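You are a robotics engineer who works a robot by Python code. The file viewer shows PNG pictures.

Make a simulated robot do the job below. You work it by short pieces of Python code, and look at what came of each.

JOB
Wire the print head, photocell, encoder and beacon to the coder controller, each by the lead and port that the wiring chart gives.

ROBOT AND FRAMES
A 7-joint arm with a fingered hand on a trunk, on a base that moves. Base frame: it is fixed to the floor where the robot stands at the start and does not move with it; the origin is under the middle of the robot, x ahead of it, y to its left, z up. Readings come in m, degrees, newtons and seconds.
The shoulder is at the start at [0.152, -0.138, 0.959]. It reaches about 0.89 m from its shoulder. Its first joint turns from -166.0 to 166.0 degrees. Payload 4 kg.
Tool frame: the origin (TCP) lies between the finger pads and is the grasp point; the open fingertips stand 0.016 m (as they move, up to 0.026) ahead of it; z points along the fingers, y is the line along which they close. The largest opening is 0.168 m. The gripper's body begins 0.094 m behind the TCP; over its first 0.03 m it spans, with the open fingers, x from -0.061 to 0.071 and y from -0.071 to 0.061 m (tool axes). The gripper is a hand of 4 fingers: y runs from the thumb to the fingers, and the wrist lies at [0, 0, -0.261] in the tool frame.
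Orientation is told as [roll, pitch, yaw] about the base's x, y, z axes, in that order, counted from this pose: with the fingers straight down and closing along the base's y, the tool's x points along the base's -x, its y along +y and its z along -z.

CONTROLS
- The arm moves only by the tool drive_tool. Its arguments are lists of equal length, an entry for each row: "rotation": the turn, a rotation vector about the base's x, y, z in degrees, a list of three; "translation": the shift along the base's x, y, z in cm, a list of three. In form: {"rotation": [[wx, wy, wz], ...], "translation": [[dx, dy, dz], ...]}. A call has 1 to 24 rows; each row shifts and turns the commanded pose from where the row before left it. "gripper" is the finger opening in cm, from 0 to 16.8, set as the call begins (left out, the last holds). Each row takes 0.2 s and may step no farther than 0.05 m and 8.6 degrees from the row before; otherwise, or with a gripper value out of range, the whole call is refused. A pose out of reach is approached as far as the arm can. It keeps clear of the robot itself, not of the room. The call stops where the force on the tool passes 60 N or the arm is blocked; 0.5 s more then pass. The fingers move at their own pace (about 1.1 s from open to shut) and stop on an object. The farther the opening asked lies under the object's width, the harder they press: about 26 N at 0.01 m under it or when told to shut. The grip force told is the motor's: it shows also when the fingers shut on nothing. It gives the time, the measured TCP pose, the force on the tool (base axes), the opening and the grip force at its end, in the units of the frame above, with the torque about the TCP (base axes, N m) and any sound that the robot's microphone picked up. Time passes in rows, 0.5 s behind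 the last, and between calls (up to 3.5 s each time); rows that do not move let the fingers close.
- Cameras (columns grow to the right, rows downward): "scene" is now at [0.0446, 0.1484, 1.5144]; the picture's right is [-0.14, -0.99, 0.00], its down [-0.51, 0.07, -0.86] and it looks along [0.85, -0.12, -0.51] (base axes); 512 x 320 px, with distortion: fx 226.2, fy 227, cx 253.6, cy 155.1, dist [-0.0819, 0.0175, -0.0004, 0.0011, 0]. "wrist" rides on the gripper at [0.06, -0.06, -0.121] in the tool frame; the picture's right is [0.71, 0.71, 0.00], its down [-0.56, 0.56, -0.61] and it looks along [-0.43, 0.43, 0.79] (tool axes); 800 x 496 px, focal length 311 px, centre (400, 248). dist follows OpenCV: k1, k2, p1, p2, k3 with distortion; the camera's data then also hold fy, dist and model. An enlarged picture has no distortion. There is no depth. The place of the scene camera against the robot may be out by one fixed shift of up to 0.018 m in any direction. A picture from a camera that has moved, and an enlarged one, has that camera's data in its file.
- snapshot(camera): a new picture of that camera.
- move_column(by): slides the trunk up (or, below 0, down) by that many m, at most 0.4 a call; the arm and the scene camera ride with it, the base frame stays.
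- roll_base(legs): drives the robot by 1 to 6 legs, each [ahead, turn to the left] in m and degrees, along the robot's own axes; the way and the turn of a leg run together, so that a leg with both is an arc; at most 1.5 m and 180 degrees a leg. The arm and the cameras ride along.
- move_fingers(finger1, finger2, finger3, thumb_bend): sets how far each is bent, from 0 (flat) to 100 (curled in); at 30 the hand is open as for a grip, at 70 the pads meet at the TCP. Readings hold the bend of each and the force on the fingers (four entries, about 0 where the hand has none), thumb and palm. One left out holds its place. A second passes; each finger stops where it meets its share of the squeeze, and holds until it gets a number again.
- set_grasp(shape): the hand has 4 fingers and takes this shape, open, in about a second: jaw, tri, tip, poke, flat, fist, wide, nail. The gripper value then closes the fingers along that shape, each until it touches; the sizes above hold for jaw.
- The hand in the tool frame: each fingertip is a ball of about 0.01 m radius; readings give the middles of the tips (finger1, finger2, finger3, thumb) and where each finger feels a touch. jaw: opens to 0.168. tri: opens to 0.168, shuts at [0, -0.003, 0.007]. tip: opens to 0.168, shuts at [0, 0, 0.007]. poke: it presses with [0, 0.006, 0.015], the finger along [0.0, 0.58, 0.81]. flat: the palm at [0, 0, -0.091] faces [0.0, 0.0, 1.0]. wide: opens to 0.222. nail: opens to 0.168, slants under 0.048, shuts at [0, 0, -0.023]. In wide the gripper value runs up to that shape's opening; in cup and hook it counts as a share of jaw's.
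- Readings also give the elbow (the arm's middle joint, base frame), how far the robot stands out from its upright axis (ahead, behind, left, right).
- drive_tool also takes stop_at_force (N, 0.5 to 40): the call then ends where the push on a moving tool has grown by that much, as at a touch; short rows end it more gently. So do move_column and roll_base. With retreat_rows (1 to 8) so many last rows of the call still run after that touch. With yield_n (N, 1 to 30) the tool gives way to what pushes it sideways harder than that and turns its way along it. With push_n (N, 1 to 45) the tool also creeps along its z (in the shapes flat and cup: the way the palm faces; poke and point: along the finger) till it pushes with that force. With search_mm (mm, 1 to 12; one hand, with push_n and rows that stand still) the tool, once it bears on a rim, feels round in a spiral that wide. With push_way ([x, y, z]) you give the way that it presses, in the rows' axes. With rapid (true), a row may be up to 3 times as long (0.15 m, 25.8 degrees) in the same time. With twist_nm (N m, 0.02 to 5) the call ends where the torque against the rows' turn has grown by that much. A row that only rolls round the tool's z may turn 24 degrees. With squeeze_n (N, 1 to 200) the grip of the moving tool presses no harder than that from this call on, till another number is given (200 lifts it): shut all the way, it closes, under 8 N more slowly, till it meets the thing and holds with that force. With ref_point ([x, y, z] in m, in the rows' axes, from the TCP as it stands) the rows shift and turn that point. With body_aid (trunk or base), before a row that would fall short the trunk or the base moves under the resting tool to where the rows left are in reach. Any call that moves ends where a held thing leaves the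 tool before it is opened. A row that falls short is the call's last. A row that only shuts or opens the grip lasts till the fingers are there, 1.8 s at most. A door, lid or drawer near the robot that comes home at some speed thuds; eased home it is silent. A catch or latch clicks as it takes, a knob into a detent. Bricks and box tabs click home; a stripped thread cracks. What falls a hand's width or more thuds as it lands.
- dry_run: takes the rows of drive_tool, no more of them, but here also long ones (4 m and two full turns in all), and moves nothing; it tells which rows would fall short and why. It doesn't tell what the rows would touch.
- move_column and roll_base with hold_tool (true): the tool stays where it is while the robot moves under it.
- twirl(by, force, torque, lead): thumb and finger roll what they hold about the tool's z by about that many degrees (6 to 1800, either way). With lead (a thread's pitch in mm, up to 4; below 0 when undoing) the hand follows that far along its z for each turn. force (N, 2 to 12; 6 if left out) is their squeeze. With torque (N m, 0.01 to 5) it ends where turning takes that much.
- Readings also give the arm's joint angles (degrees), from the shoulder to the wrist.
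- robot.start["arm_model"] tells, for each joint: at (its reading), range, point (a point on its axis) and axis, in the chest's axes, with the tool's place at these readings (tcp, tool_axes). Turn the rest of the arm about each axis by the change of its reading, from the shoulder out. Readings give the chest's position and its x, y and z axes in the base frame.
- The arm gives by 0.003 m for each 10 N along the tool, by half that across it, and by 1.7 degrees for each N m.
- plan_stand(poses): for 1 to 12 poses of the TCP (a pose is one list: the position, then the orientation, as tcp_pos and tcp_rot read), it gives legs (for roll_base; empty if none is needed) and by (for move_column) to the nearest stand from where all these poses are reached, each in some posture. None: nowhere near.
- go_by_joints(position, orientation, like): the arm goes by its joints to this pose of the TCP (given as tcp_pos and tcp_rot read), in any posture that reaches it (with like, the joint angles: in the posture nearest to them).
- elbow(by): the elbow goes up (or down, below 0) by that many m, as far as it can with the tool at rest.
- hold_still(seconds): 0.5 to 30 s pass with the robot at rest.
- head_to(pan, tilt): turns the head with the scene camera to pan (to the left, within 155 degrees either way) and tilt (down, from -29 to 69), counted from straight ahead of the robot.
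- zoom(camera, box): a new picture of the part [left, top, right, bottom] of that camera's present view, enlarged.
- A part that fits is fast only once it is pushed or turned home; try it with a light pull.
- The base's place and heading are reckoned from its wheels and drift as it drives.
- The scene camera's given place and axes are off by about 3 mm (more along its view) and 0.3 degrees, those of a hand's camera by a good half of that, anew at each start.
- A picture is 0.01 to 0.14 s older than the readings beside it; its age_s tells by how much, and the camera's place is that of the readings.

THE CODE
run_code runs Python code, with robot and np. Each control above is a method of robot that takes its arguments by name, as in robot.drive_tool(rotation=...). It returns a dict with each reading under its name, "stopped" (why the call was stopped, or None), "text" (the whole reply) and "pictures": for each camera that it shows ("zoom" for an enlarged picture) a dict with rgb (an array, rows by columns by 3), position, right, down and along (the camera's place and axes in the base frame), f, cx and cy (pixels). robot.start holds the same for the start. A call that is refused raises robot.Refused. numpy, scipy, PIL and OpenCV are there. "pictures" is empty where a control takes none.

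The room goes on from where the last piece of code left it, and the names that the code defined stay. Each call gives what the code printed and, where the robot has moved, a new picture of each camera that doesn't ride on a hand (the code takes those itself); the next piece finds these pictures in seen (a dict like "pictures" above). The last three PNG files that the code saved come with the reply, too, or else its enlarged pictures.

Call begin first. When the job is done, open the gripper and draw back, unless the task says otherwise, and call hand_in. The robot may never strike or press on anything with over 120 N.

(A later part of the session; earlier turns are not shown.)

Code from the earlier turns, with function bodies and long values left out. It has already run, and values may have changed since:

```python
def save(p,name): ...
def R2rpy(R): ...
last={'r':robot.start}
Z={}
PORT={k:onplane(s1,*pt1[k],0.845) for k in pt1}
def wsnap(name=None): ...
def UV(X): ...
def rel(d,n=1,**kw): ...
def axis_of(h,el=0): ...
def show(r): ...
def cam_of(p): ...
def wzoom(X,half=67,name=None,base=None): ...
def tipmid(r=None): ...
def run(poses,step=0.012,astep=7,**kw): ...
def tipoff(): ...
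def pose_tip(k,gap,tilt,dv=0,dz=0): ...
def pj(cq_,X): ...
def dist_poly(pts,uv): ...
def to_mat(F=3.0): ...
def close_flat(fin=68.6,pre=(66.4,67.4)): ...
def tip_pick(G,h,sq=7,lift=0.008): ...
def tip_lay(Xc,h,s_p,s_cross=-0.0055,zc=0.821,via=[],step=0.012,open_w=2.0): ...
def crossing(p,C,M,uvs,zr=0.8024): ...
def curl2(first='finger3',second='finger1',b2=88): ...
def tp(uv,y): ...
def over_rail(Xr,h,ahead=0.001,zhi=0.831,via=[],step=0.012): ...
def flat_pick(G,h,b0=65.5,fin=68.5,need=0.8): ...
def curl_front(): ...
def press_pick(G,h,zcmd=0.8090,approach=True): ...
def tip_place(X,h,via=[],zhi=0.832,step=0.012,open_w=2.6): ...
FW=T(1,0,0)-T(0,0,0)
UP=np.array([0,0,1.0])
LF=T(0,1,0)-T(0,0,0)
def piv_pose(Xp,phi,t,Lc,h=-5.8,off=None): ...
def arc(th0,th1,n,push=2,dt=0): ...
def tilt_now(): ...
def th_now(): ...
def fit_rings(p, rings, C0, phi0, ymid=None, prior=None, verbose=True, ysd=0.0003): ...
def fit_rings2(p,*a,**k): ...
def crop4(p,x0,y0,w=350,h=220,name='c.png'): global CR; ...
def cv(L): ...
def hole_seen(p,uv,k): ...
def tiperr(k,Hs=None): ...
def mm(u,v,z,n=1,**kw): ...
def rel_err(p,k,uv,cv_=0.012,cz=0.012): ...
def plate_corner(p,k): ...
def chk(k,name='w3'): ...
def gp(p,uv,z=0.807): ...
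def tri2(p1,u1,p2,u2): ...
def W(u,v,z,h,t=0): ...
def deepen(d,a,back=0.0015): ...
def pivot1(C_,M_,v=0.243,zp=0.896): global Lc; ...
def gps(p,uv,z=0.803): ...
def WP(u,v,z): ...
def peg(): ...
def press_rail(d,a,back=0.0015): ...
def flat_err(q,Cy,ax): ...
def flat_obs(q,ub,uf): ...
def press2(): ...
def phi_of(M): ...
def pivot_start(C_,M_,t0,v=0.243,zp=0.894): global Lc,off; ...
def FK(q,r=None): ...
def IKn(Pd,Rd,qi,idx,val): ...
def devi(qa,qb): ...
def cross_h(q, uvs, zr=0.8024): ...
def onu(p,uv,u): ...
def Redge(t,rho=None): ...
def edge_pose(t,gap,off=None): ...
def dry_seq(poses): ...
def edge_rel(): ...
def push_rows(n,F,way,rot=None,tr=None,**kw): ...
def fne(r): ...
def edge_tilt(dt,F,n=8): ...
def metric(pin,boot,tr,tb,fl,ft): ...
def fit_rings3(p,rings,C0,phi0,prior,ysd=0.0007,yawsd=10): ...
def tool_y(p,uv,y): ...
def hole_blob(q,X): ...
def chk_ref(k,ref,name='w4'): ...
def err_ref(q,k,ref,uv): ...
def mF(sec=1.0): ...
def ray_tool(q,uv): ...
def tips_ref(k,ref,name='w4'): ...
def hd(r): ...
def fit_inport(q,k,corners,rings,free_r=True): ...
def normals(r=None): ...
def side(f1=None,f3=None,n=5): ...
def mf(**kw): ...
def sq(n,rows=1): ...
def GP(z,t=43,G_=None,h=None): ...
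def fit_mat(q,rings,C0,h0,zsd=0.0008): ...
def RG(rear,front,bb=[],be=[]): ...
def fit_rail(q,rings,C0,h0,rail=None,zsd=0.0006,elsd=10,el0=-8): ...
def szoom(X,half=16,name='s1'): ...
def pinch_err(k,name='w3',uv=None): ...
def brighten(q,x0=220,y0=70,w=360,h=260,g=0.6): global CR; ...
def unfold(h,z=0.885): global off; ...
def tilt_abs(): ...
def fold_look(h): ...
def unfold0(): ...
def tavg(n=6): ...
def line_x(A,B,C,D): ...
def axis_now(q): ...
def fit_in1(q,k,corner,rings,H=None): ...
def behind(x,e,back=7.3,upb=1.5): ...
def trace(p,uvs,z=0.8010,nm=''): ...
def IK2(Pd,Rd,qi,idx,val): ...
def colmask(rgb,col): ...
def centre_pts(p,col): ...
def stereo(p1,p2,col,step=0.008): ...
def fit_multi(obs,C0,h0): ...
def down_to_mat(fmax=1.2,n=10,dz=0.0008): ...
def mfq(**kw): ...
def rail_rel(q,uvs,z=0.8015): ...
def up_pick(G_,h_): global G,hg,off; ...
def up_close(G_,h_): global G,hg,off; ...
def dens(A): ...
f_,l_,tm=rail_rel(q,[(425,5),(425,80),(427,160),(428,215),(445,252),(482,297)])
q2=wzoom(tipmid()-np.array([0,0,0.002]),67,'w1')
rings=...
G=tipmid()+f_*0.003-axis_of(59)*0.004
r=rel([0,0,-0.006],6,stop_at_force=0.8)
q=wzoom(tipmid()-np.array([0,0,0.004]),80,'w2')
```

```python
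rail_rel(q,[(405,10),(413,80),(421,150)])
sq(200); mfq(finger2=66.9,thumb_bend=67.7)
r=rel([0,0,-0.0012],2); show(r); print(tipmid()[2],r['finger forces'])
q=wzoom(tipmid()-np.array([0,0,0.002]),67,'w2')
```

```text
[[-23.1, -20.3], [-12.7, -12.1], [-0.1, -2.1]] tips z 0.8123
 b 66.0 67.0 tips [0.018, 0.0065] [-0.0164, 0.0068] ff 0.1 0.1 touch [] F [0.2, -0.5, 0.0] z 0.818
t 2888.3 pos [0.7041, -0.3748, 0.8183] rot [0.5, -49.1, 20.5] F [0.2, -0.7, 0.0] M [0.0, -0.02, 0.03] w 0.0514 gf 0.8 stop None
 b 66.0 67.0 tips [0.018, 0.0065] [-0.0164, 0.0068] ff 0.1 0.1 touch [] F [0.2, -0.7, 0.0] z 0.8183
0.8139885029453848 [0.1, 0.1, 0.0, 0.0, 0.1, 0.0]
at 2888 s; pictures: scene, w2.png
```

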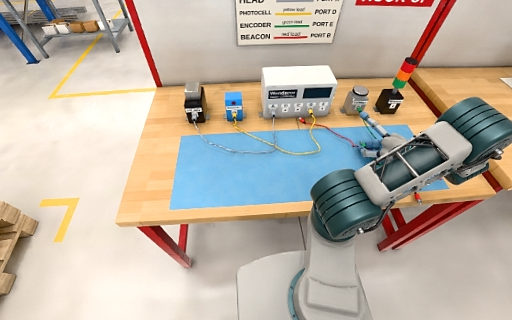

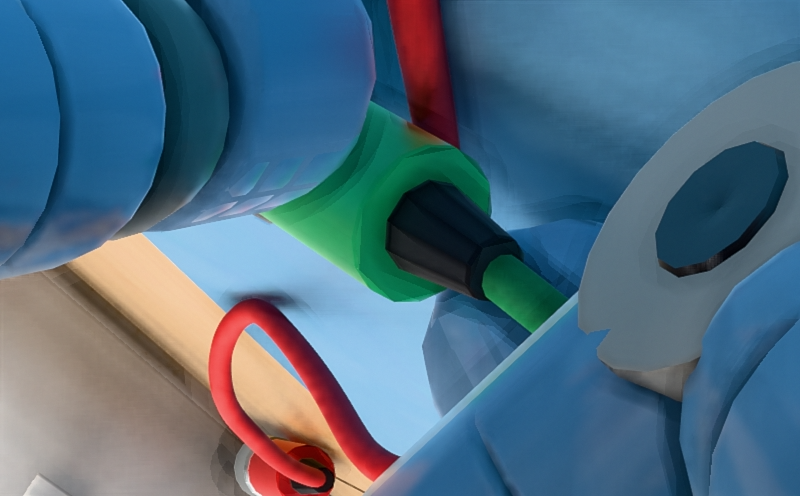

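```python
r1_=RG([(430,147),(400,163),(373,195),(360,240),(362,272),(376,293),(398,302),(425,297),(455,147),(478,160),(490,182),(491,215)],[(262,215),(272,222),(372,100)],[(432,180),(406,194),(387,220),(386,250),(398,268)],[(523,256),(515,240),(492,243),(473,262),(468,290),(480,299)])
X1,h1,e1=fit_rail(q,r1_,np.r_[tipmid()[:2],0.81],0,rail=[(415,10),(433,120)],zsd=0.0008)
rail_rel(q,[(415,10),(433,120)])
```

```text
rms 3.3 [ 0.7154 -0.3702  0.8099] head 4.5 el -10.4
tips s -7.6 lat -0.8 up 1.0
rail crosses at s -3.2 angle 55, axis z there 0.8104
[[-10.8, -13.5], [5.9, 0.0]] tips z 0.8123
at 2888 s; pictures: none, as the robot has not moved
```

```python
off=tipoff(); P_,R_=q['tcp']; tm=P_+R_@tipoff()
G=tipmid()+axis_of(8)*0.0018; hg=11
run([GP(0.8135,47)],step=0.002,astep=2); show(last['r']); print((tipmid()-G).round(4),tipmid()[2])
down_to_mat(dz=0.0006,n=3)
q=wzoom(tipmid()-np.array([0,0,0.002]),67,'w2')
```

```text
b 66.0 67.0 tips [0.018, 0.0065] [-0.0164, 0.0068] ff 0.1 0.1 touch [] F [0.1, -0.1, 0.2] z 0.8183
[ 0.     -0.     -0.0002] 0.813799401726366
z 0.8117 [0.0, 2.9, 0.0, 0.1, 0.1, 0.0] [None, [0.0046, 0.018, 0.0165], None, None]
at 2892 s; pictures: scene, w2.png
```

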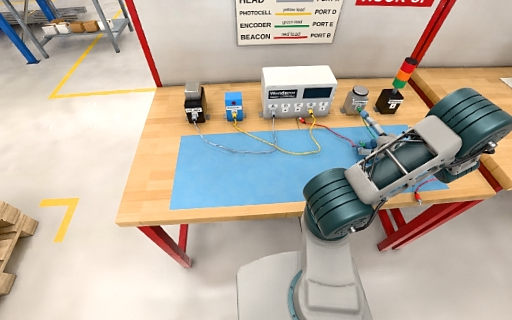

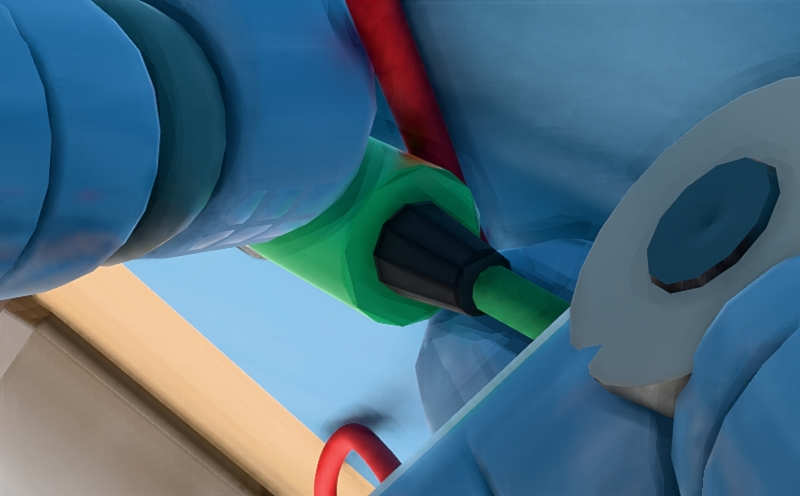

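```python
r1_=RG([(412,168),(380,187),(353,222),(343,262),(350,300),(375,321),(402,326),(430,316),(440,168),(465,185),(478,210),(480,235)],[(248,246),(265,258),(372,137)],[(428,202),(405,205),(384,226),(373,252),(380,283)],[(511,268),(500,252),(478,254),(461,272),(456,300),(470,314)])
X1,h1,e1=fit_rail(q,r1_,np.r_[tipmid()[:2],0.81],0,rail=[(380,10),(432,150)],zsd=0.0008)
rail_rel(q,[(380,10),(432,150)])
```

```text
rms 4.2 [ 0.7179 -0.3694  0.81  ] head -1.3 el -10.5
tips s -7.7 lat -0.2 up 0.3
rail crosses at s -4.5 angle 60, axis z there 0.8109
[[-9.9, -16.3], [5.2, 0.3]] tips z 0.8118
at 2892 s; pictures: none, as the robot has not moved
```

```python
r=rel([0,0,0.0006],1); show(r)
sq(6); mfq(finger2=72,thumb_bend=68.3)
q=wzoom(tipmid()-np.array([0,0,0.002]),67,'w2'); print(tipmid())
```

```text
t 2893.2 pos [0.7058, -0.3745, 0.8169] rot [-0.2, -46.9, 11.3] F [-1.2, 0.1, 3.0] M [0.1, 0.03, 0.03] w 0.0516 gf 1.4 stop None
 b 65.0 67.0 tips [0.019, 0.0078] [-0.0167, 0.007] ff 3.0 0.1 touch [[0.0056, 0.0197, 0.0195]] F [-1.2, 0.1, 3.0] z 0.8169
 b 66.0 68.0 tips [0.0171, 0.0075] [-0.014, 0.0069] ff 3.5 0.8 touch [[0.0047, 0.0158, 0.0167], [-0.0011, -0.0062, 0.008]] F [-0.2, 0.7, 3.1] z 0.8169
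[ 0.71089381 -0.37176712  0.81201327]
at 2896 s; pictures: scene, w2.png
```

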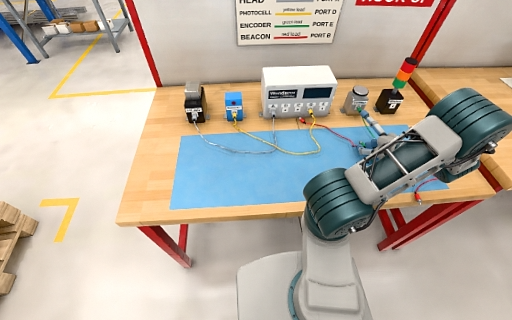

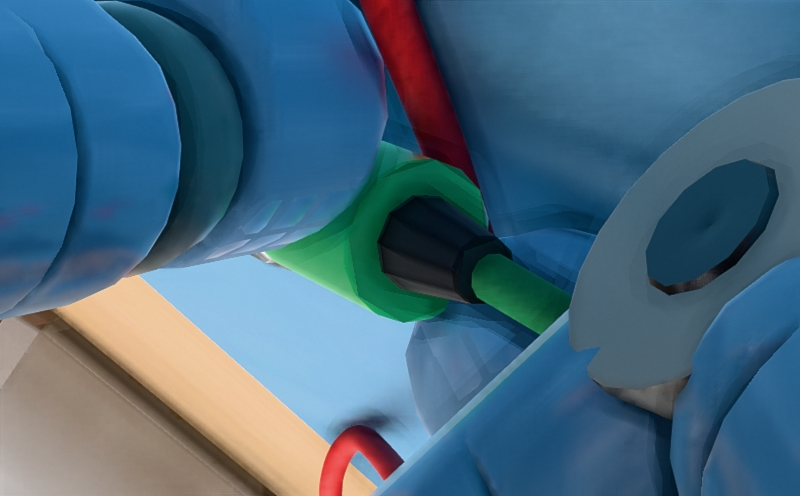

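```python
r=rel([0,0,0.0009],1); show(r)
sq(7); r=mfq(finger2=72)
q=wzoom(tipmid()-np.array([0,0,0.002]),67,'w2'); print(tipmid())
```

```text
t 2896.7 pos [0.7059, -0.3742, 0.817] rot [-0.2, -46.9, 11.3] F [-0.1, 1.2, 1.2] M [0.06, -0.01, -0.01] w 0.0514 gf 0.4 stop None
 b 66.0 68.0 tips [0.0171, 0.0075] [-0.0149, 0.0073] ff 1.3 0.4 touch [[0.0045, 0.015, 0.0148], [-0.0013, -0.0055, 0.0082]] F [-0.1, 1.2, 1.2] z 0.817
 b 66.0 68.0 tips [0.0161, 0.0081] [-0.0134, 0.0065] ff 4.4 2.2 touch [[0.0027, 0.0132, 0.0132], [-0.0016, -0.006, 0.0086]] F [-0.4, 0.0, 2.2] z 0.8174
[ 0.71050731 -0.37220172  0.8122248 ]
at 2899 s; pictures: scene, w2.png
```

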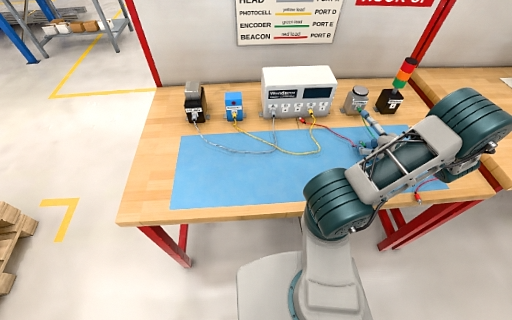

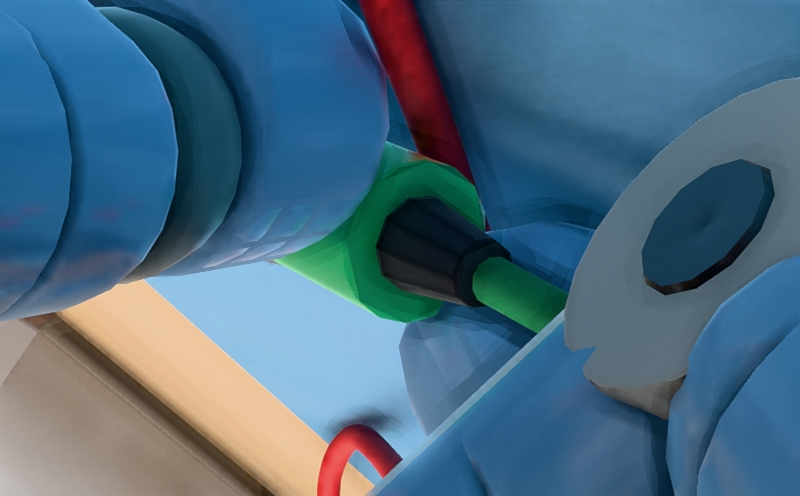

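```python
r=rel([0,0,0.002],2); show(r)
mfq(finger2=72)
r=rel([0,0,0.005],3); show(r); tavg(4)
q=wzoom(tipmid()-np.array([0,0,0.002]),67,'w2'); brighten(q,200,90,360,260)
```

```text
t 2899.4 pos [0.7075, -0.3742, 0.8174] rot [-0.3, -46.8, 11.2] F [0.5, -0.6, -0.3] M [0.01, 0.0, 0.04] w 0.051 gf 1.0 stop None
 b 66.0 68.0 tips [0.0171, 0.0081] [-0.0143, 0.0072] ff 1.2 1.2 touch [[0.0012, 0.0078, 0.0063], [-0.001, -0.0065, 0.0077]] F [0.5, -0.6, -0.3] z 0.8174
 b 67.0 67.0 tips [0.0154, 0.0078] [-0.0142, 0.0059] ff 2.0 2.0 touch [[0.0012, 0.0076, 0.007], [-0.0011, -0.0064, 0.0081]] F [-0.7, -0.3, 0.1] z 0.8176
t 2901.3 pos [0.706, -0.3734, 0.8245] rot [-0.3, -46.8, 11.3] F [-0.9, 1.1, -0.5] M [-0.04, 0.0, -0.02] w 0.0504 gf 2.0 stop None
 b 67.0 67.0 tips [0.0154, 0.0078] [-0.0142, 0.0059] ff 2.1 2.1 touch [[0.0013, 0.0076, 0.0073], [-0.0005, -0.006, 0.0083]] F [-0.9, 1.1, -0.5] z 0.8245
touch [[0.9, 8.1, 6.8], [-1.0, -6.4, 7.7]] tips [[-0.4, 15.4, 7.8], [0.2, -14.2, 5.9]] off [-0.3 -0.3] [0.0, 1.9, 0.0, 0.1, 1.9, 0.0]
at 2902 s; pictures: scene, w2.png, c.png
```

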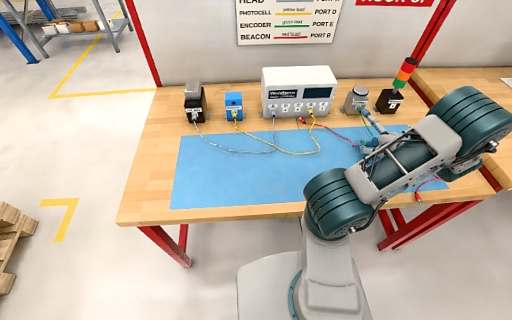

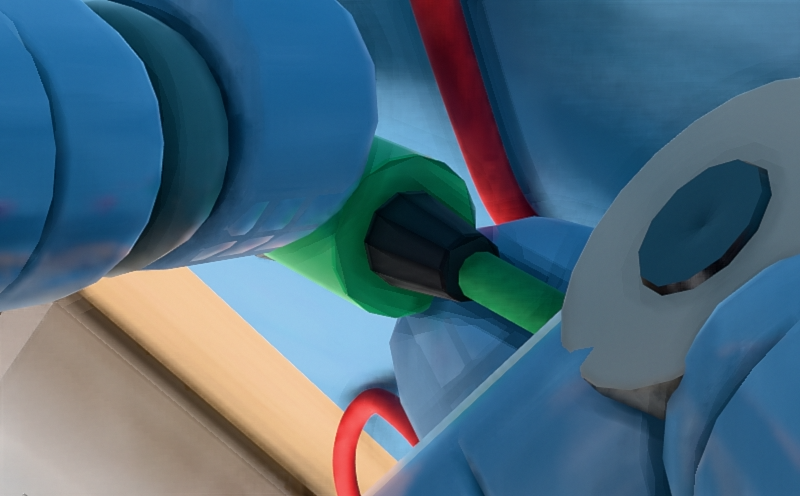

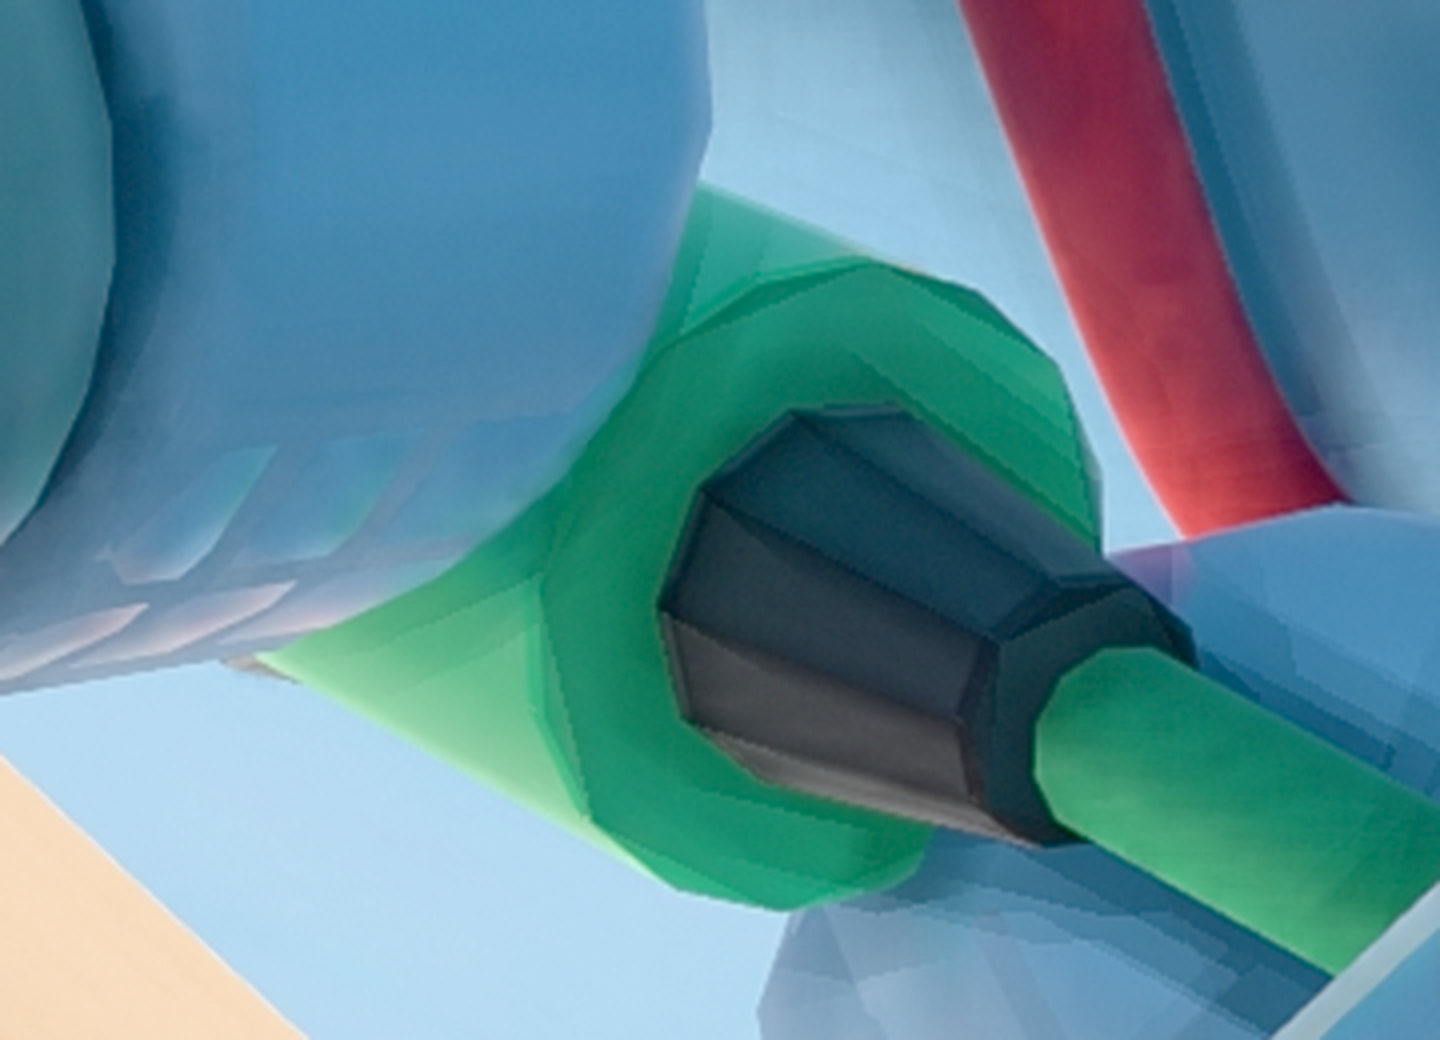

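```python
rings=RG(cv([(875,260),(980,292),(1060,365),(1100,470),(760,285),(660,350),(585,455),(545,580),(548,700),(590,820),(680,890),(790,910),(895,885)]),cv([(255,655),(295,680)]),cv([(895,403),(793,408),(700,488),(660,605),(682,718),(760,785)]),cv([(1195,660),(1185,625),(1135,585),(1062,585),(998,640),(970,720),(985,805),(1040,847)]))
CH,MH=fit_rings3(q,rings,[-0.004,0,0.011],54,-0.007,yawsd=20); axis_now(q)
```

```text
rms 1.0 [ 0.7  0.2 -0.5 -0.2] C [-0.0034 -0.0002  0.0136] pitch 56.3 yaw -10.2 pinch s -7.4 off 1.0 pin [-0.0181 -0.005   0.0357]
axis yaw 6.3 pitch -9.2
at 2902 s; pictures: none, as the robot has not moved
```

```python
sq(9); mfq(finger2=72,thumb_bend=68.6); tavg(4)
q=wzoom(tipmid()-np.array([0,0,0.002]),67,'w2'); brighten(q,200,90,360,260)
```

```text
b 68.0 69.0 tips [0.0139, 0.0072] [-0.0139, 0.0083] ff 4.7 4.7 touch [[0.0015, 0.0071, 0.0086], [0.0005, -0.0066, 0.0083]] F [-0.5, 0.1, 1.6] z 0.8244
touch [[0.1, 7.8, 6.9], [0.0, -5.9, 6.9]] tips [[0.5, 14.7, 8.4], [0.3, -14.1, 7.6]] off [1.2 0.6] [0.0, 3.8, 0.1, 0.1, 3.9, 0.0]
at 2906 s; pictures: scene, w2.png, c.png
```

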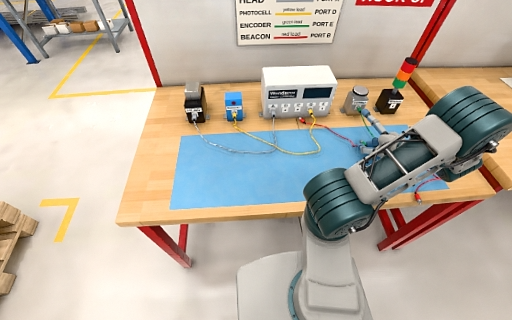

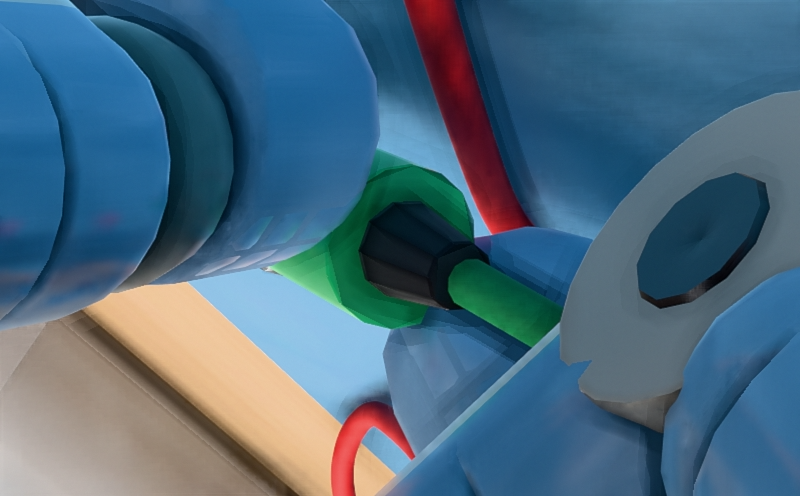

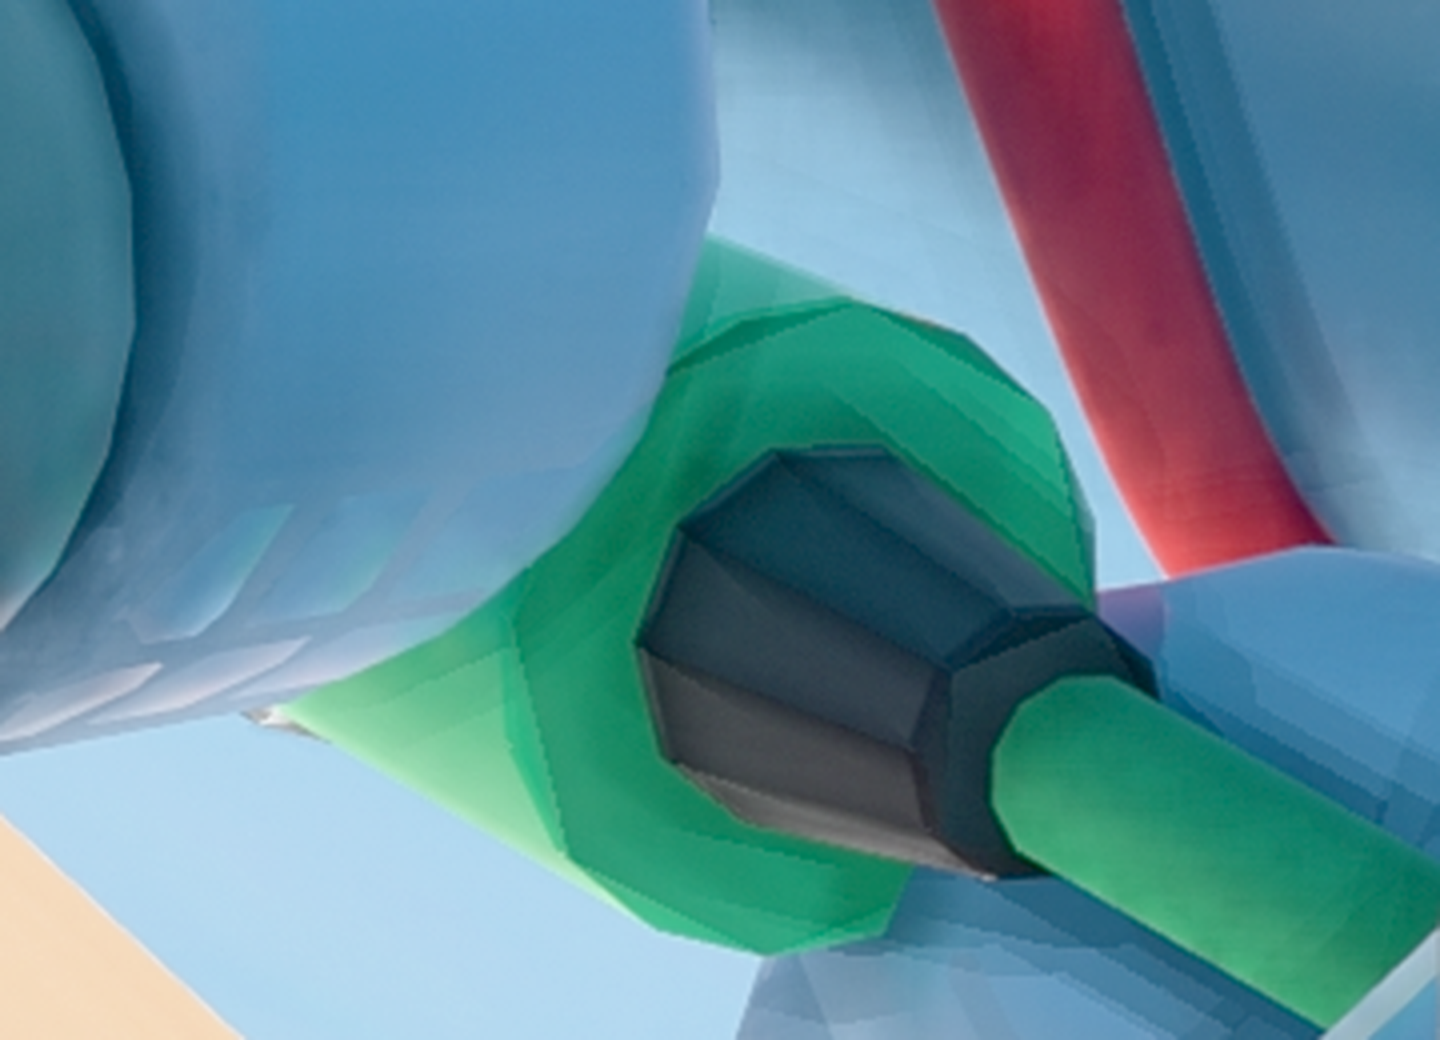

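```python
rings=RG(cv([(855,298),(965,335),(1050,410),(1093,520),(755,318),(665,372),(580,485),(520,610),(522,740),(568,855),(655,928),(770,957),(885,935)]),cv([(282,708),(325,738)]),cv([(885,445),(778,448),(678,525),(636,640),(662,757),(740,825)]),cv([(1158,692),(1148,660),(1095,610),(1015,610),(950,668),(922,750),(938,838),(995,878)]))
CH,MH=fit_rings3(q,rings,[-0.004,0,0.011],54,-0.007,yawsd=20); axis_now(q)
r=rel([0,0,0.012],3); show(r)
r=side(f3=62,n=14); show(r)
TILT=55
for gap in (0.06,0.012,-0.008):
    P,R=pose_tip('E',gap,TILT); print(UV(P).round(3),R2rpy(R).round(1) if hasattr(R2rpy(R),'round') else R2rpy(R))
dry_seq([W(-0.17,-0.2,0.86,8,50),pose_tip('E',0.08,TILT),pose_tip('E',0.012,TILT),pose_tip('E',-0.008,TILT)])
```

```text
rms 1.1 [ 1.2  0.  -0.3 -0. ] C [-0.0033  0.0004  0.0141] pitch 57.6 yaw -6.2 pinch s -7.1 off 0.1 pin [-0.0177 -0.0026  0.0367]
axis yaw 10.3 pitch -10.6
t 2906.7 pos [0.7066, -0.3739, 0.8368] rot [-0.4, -46.9, 11.4] F [-0.3, 0.5, 0.1] M [0.02, 0.03, 0.02] w 0.0506 gf 3.5 stop None
 b 67.0 68.0 tips [0.0147, 0.0084] [-0.0141, 0.0076] ff 3.7 3.9 touch [[0.0004, 0.0084, 0.0076], [-0.0003, -0.0059, 0.007]] F [-0.3, 0.5, 0.1] z 0.8368
[100.0, 68.0, 61.0, 68.0] [[-0.0231, 0.0003, -0.0528], [-0.0007, 0.013, 0.0066], [-0.0279, -0.0004, 0.0081], [0.0, -0.0153, 0.0077]] [0.0, 4.7, 0.0, 0.1, 4.4, 0.1] [None, [0.0004, 0.0064, 0.0083], None, [0.0003, -0.0088, 0.0079]]
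 b 68.0 68.0 tips [0.013, 0.0066] [-0.0153, 0.0077] ff 4.7 4.4 touch [[0.0004, 0.0064, 0.0083], [0.0003, -0.0088, 0.0079]] F [-0.4, -0.4, 0.2] z 0.8365
[-0.1   -0.105  0.857] [  0.  -55.    0.4]
[-0.052 -0.105  0.857] [  0.  -55.    0.4]
[-0.032 -0.105  0.857] [  0.  -55.    0.4]
every row is in reach
fingertips at the last pose, as now bent (base frame): [[0.842, -0.262, 0.905], [0.878, -0.248, 0.852], [0.895, -0.261, 0.874], [0.879, -0.276, 0.851]]
at 2916 s; pictures: scene
```

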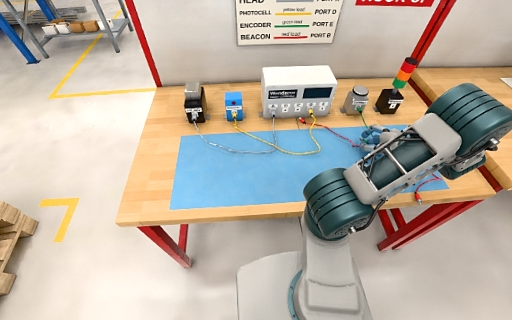

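```python
off=tipoff(); TILT=56
P,R=pose_tip('E',0.07,TILT)
run([W(-0.18,-0.215,0.862,8,50),(P+np.array([0,0,0.012]),R)],step=0.008,astep=3); show(last['r'])
run([pose_tip('E',0.035,TILT)],step=0.006,astep=3); last['r']=robot.hold_still(seconds=0.5); show(last['r']); print(last['r']['finger forces'],last['r']['joint angles'])
w=wsnap('w')
q=wzoom(tipmid()-np.array([0,0,0.002]),67,'w2'); brighten(q,200,90,360,260)
```

```text
b 67.0 68.0 tips [0.0149, 0.0073] [-0.0123, 0.0068] ff 5.4 5.4 touch [[0.0001, 0.008, 0.0073], [0.0004, -0.0062, 0.0069]] F [-0.6, 0.7, -0.7] z 0.8661
 b 67.0 68.0 tips [0.0149, 0.0073] [-0.0123, 0.0068] ff 5.3 5.3 touch [[0.0, 0.0082, 0.0066], [0.0003, -0.0071, 0.0073]] F [0.1, 0.6, 0.1] z 0.8561
[0.1, 5.3, 0.0, 0.0, 5.3, 0.0] [-8.4, 65.8, 34.7, 123.2, -47.9, -8.4, -146.0]
at 2923 s; pictures: scene, w.png, w2.png, c.png
```

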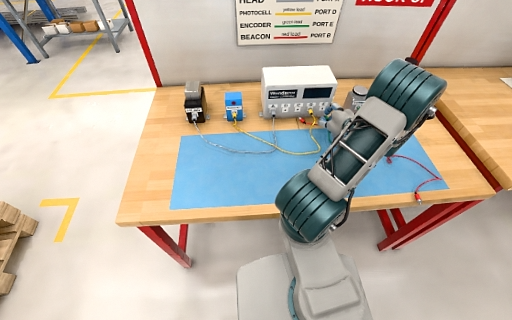

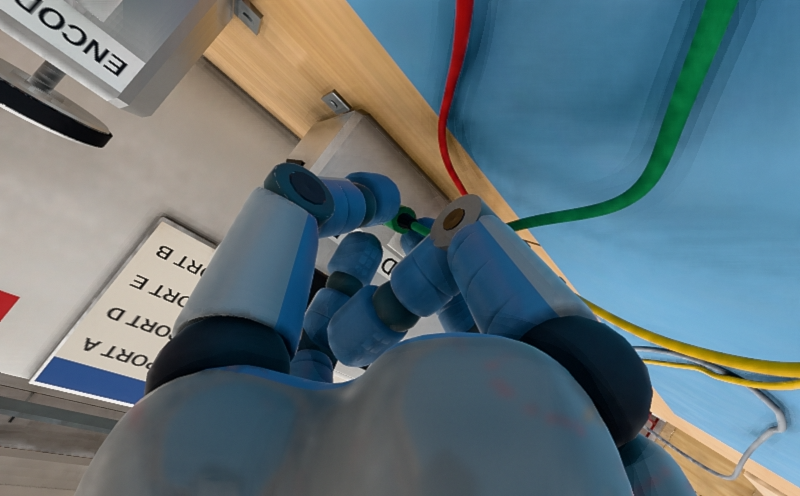

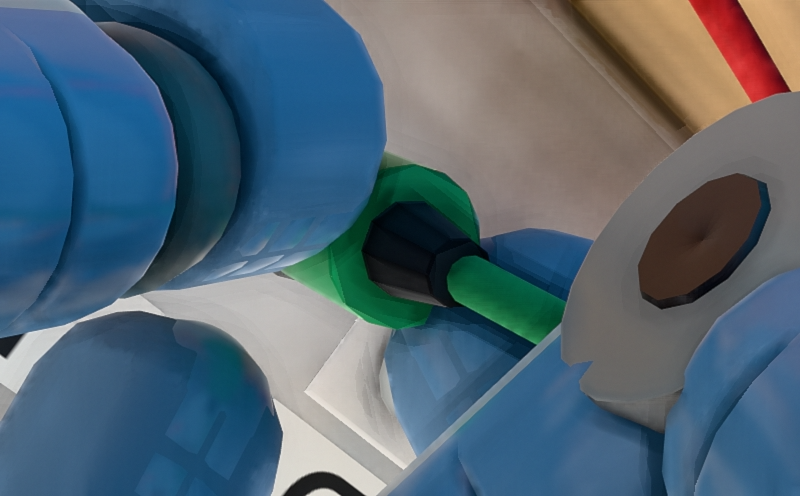

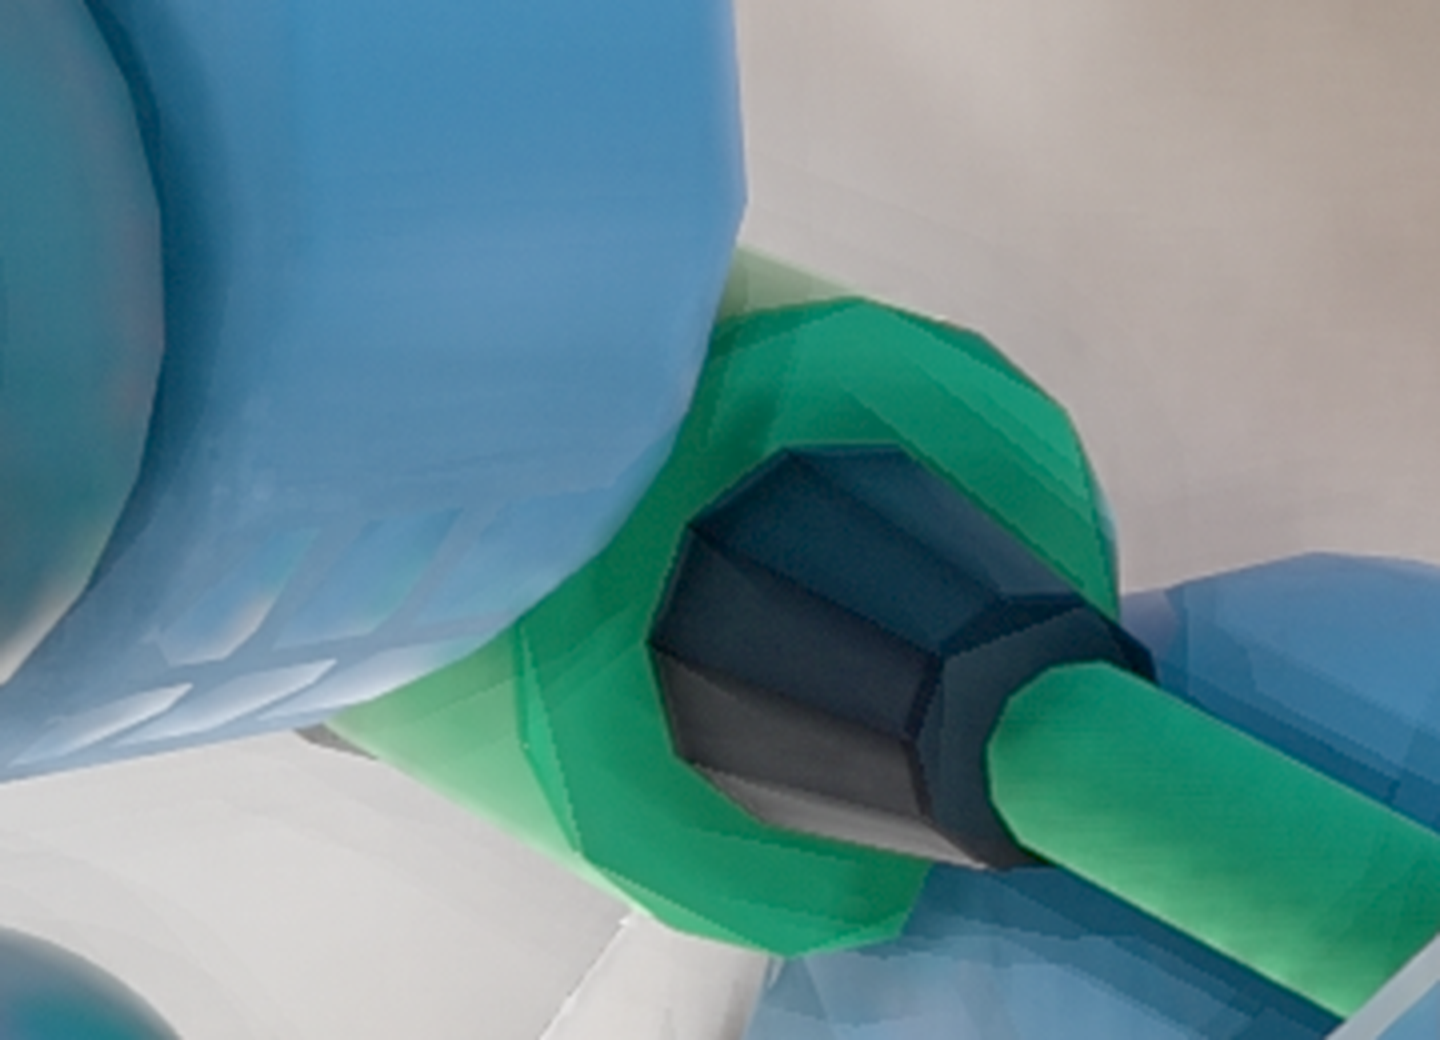

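```python
rings=RG(cv([(858,296),(978,333),(1065,410),(1112,525),(755,318),(520,620),(527,745),(582,855),(670,928),(790,958),(900,935)]),cv([(328,722),(375,757)]),cv([(900,445),(788,447),(688,525),(645,640),(672,755),(755,822)]),cv([(1155,680),(1145,650),(1085,597),(1005,598),(940,655),(915,738),(930,825),(990,868)]))
CH,MH=fit_rings3(q,rings,[-0.004,0,0.011],54,-0.007,yawsd=20); axis_now(q)
for k in 'ED':
    for cv_,cz in ((1,1),(-1,1),(1,-1),(-1,-1),(0,0)):
        X=PORT[k]+LF*0.012*cv_+UP*0.012*cz; print(k,cv_,cz,pj(cam_of(q),X[None])[0].round(0))
z=robot.zoom(camera='scene',box=[300,95,350,126]); save(z['pictures']['zoom'],'z2.png'); Z['z2']=z['pictures']['zoom']
```

```text
rms 0.9 [-0.1  0.2 -0.2 -0.3] C [-0.003   0.0007  0.014 ] pitch 58.1 yaw -3.6 pinch s -7.6 off 0.8 pin [-0.0173 -0.001   0.0368]
axis yaw 2.4 pitch -2.0
E 1 1 [135. 260.]
E -1 1 [-22. 137.]
E 1 -1 [255.  99.]
E -1 -1 [106. -33.]
E 0 0 [121. 117.]
D 1 1 [419. 482.]
D -1 1 [296. 386.]
D 1 -1 [524. 338.]
D -1 -1 [407. 234.]
D 0 0 [413. 361.]
at 2923 s; pictures: z2.png
```

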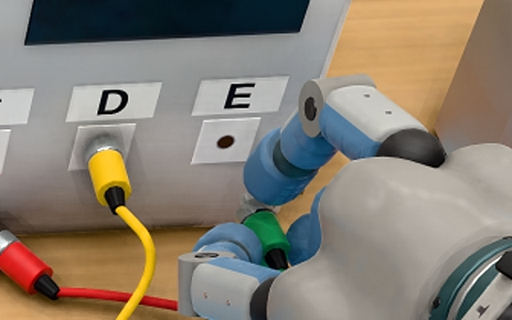

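```python
def corner_err(q,k,ref,uv,cv_,cz):
    sh=hole_seen(q,uv,ref)-LF*0.012*cv_-UP*0.012*cz-PORT[ref]; P,R=q['tcp']
    e=(UV(P+R@(CH+MH[:,0]*0.027))-UV(PORT[k]+sh))*1e3
    print('shift',np.round([sh@LF*1e3,sh[2]*1e3],1),'pin err',e.round(1)); return e,sh
corner_err(q,'E','D',(305,392),-1,1)
TILT=57
run([pose_tip('E',0.010,TILT)],step=0.004,astep=2); last['r']=robot.hold_still(seconds=0.5); show(last['r']); print(last['r']['finger forces'],last['r']['joint angles'])
q=wzoom(PORT['E']+LF*0.02+UP*0.005,67,'w3')
for k in 'ED':
    for cv_,cz in ((1,1),(-1,1),(1,-1),(-1,-1)):
        X=PORT[k]+LF*0.012*cv_+UP*0.012*cz; print(k,cv_,cz,pj(cam_of(q),X[None])[0].round(0))
z=robot.zoom(camera='scene',box=[305,97,345,122]); save(z['pictures']['zoom'],'z2.png'); Z['z2']=z['pictures']['zoom']
```

```text
shift [ 1.6 -0.1] pin err [-33.5   0.5   0.5]
 b 67.0 68.0 tips [0.0149, 0.0073] [-0.0123, 0.0068] ff 5.3 5.3 touch [[-0.0001, 0.008, 0.0064], [-0.0005, -0.0059, 0.0071]] F [0.5, 0.0, -0.3] z 0.8569
[0.0, 5.3, 0.0, 0.1, 5.3, 0.0] [-10.2, 63.7, 35.9, 120.9, -45.4, -12.4, -141.6]
E 1 1 [307. 225.]
E -1 1 [139.  91.]
E 1 -1 [439.  51.]
E -1 -1 [280. -92.]
D 1 1 [610. 466.]
D -1 1 [478. 362.]
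D 1 -1 [725. 310.]
D -1 -1 [601. 198.]
at 2925 s; pictures: scene, w3.png, z2.png
```

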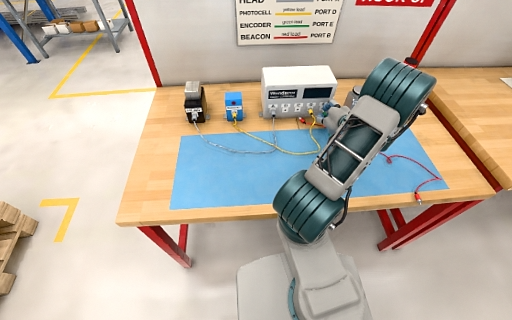

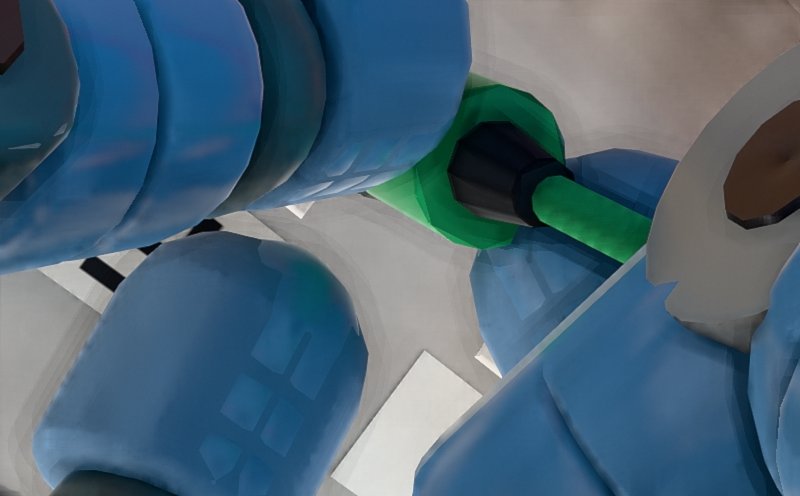

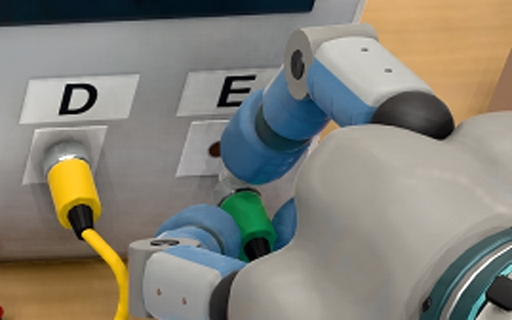

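```python
e1,_=corner_err(q,'E','E',(302,219),1,1)
e2,_=corner_err(q,'E','D',(474,356),-1,1)
axis_now(q)
P,R=q['tcp']; print((UV(P+R@np.array(last['r']['fingertips'][2]))*1e3).round(1))
```

```text
shift [-0.9 -0.1] pin err [-11.9   1.5   1. ]
shift [-0.9 -0.2] pin err [-11.9   1.5   1.1]
axis yaw 0.1 pitch -1.2
[ -31.8 -103.   874.8]
at 2925 s; pictures: none, as the robot has not moved
```

```python
mm(8,-1.5,-1.0,4); last['r']=robot.hold_still(seconds=0.5); show(last['r'])
q=wzoom(PORT['E']+LF*0.02+UP*0.005,67,'w3')
print(pj(cam_of(q),np.array([PORT['E']+LF*0.012+UP*0.012,PORT['D']-LF*0.012+UP*0.012])).round(0))
z=robot.zoom(camera='scene',box=[305,97,345,122]); save(z['pictures']['zoom'],'z2.png'); Z['z2']=z['pictures']['zoom']
```

```text
F uvz [-0.3  0.3 -0.5] gf 5.6 ff [0.1, 5.3, 0.0, 0.0, 5.3, 0.0] None []
 b 67.0 68.0 tips [0.0149, 0.0073] [-0.0123, 0.0068] ff 5.3 5.4 touch [[0.0005, 0.0076, 0.0068], [-0.0003, -0.0055, 0.0071]] F [0.6, 1.4, -0.3] z 0.8575
[[304. 225.]
 [479. 365.]]
at 2927 s; pictures: scene, w3.png, z2.png
```

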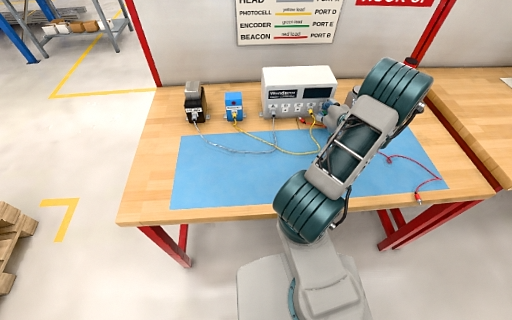

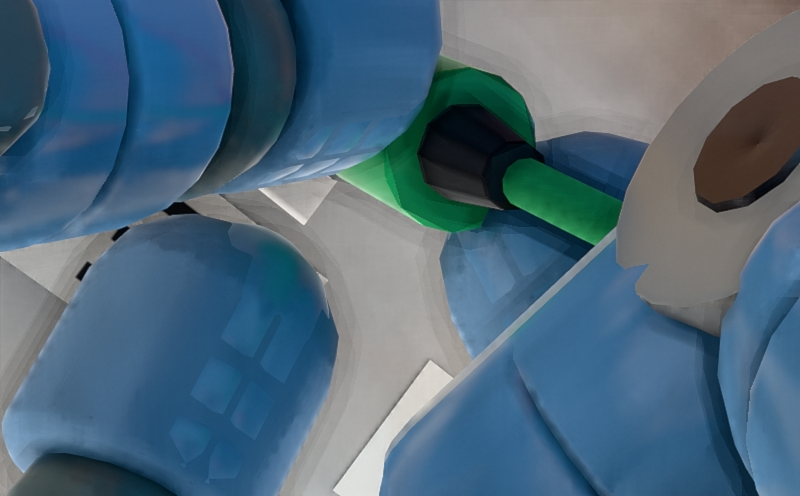

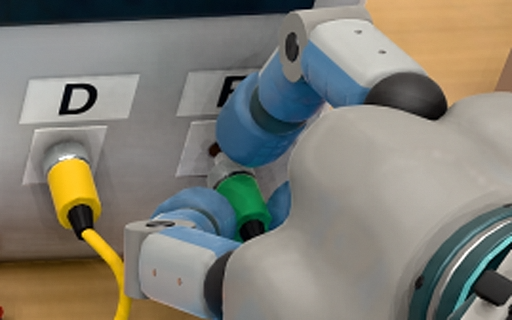

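```python
e,_=corner_err(q,'E','E',(304,225),1,1)
mm(0,-e[1]*0.8,-e[2]*0.8,1)
def fstep(du,dv=0,dz=0):
    d=(FW*du+LF*dv+UP*dz)*0.1
    r=robot.drive_tool(rotation=[[0,0,0]]*4,translation=[d.tolist()]+[[0,0,0]]*3); last['r']=r; hd(r)
    F=np.array(r.get('mean force') or r['force']); print('u %.1f'%(UV(tipmid())[0]*1e3),'F',np.round([F@FW,F@LF,F[2]],1),r['finger forces'],[r['fingertips'][1][1],r['fingertips'][3][1]],r['stopped']); return F@FW
for i in range(5):
    if fstep(1.5)<-2.0: break
q=wzoom(PORT['E']+LF*0.02+UP*0.005,67,'w3')
z=robot.zoom(camera='scene',box=[305,97,345,122]); save(z['pictures']['zoom'],'z2.png'); Z['z2']=z['pictures']['zoom']
```

```text
shift [0.1 0. ] pin err [-3.8  0.6  0.7]
F uvz [-1.   0.2 -0.5] gf 5.0 ff [0.0, 5.3, 0.0, 0.0, 5.3, 0.1] None []
u -36.2 F [-0.1  0.2  0. ] [0.0, 5.3, 0.0, 0.0, 5.4, 0.1] [0.0149, -0.0123] None
u -35.8 F [-0.2 -0.1  0. ] [0.0, 5.4, 0.0, 0.0, 5.3, 0.1] [0.0149, -0.0123] None
u -32.9 F [-1.   0.1  0.1] [0.1, 5.5, 0.0, 0.0, 5.4, 0.0] [0.0149, -0.0123] None
u -31.1 F [-2.6 -0.3  0.2] [0.1, 5.8, 0.1, 0.0, 5.6, 0.0] [0.0149, -0.0123] None
at 2931 s; pictures: scene, w3.png, z2.png
```

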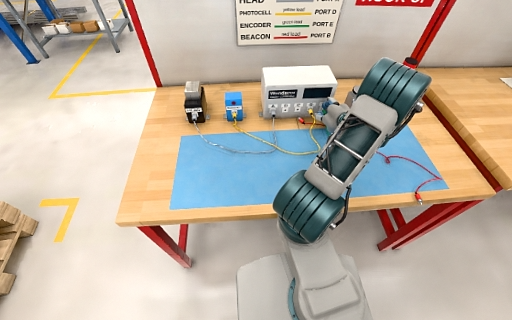

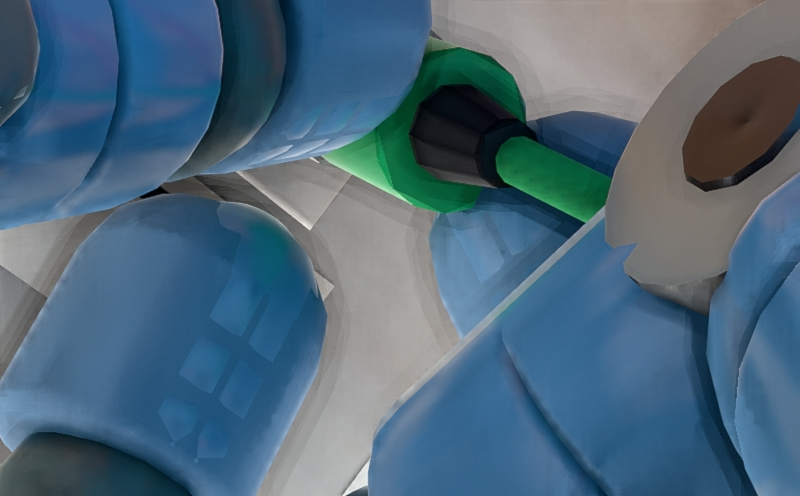

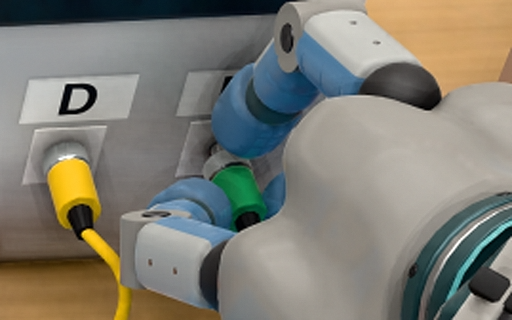

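```python
e,_=corner_err(q,'E','E',(311,229),1,1)
brighten(q,260,10,360,240)
```

```text
shift [ 1.2 -0.3] pin err [ 2.5  0.1 -0.5]
at 2931 s; pictures: c.png
```

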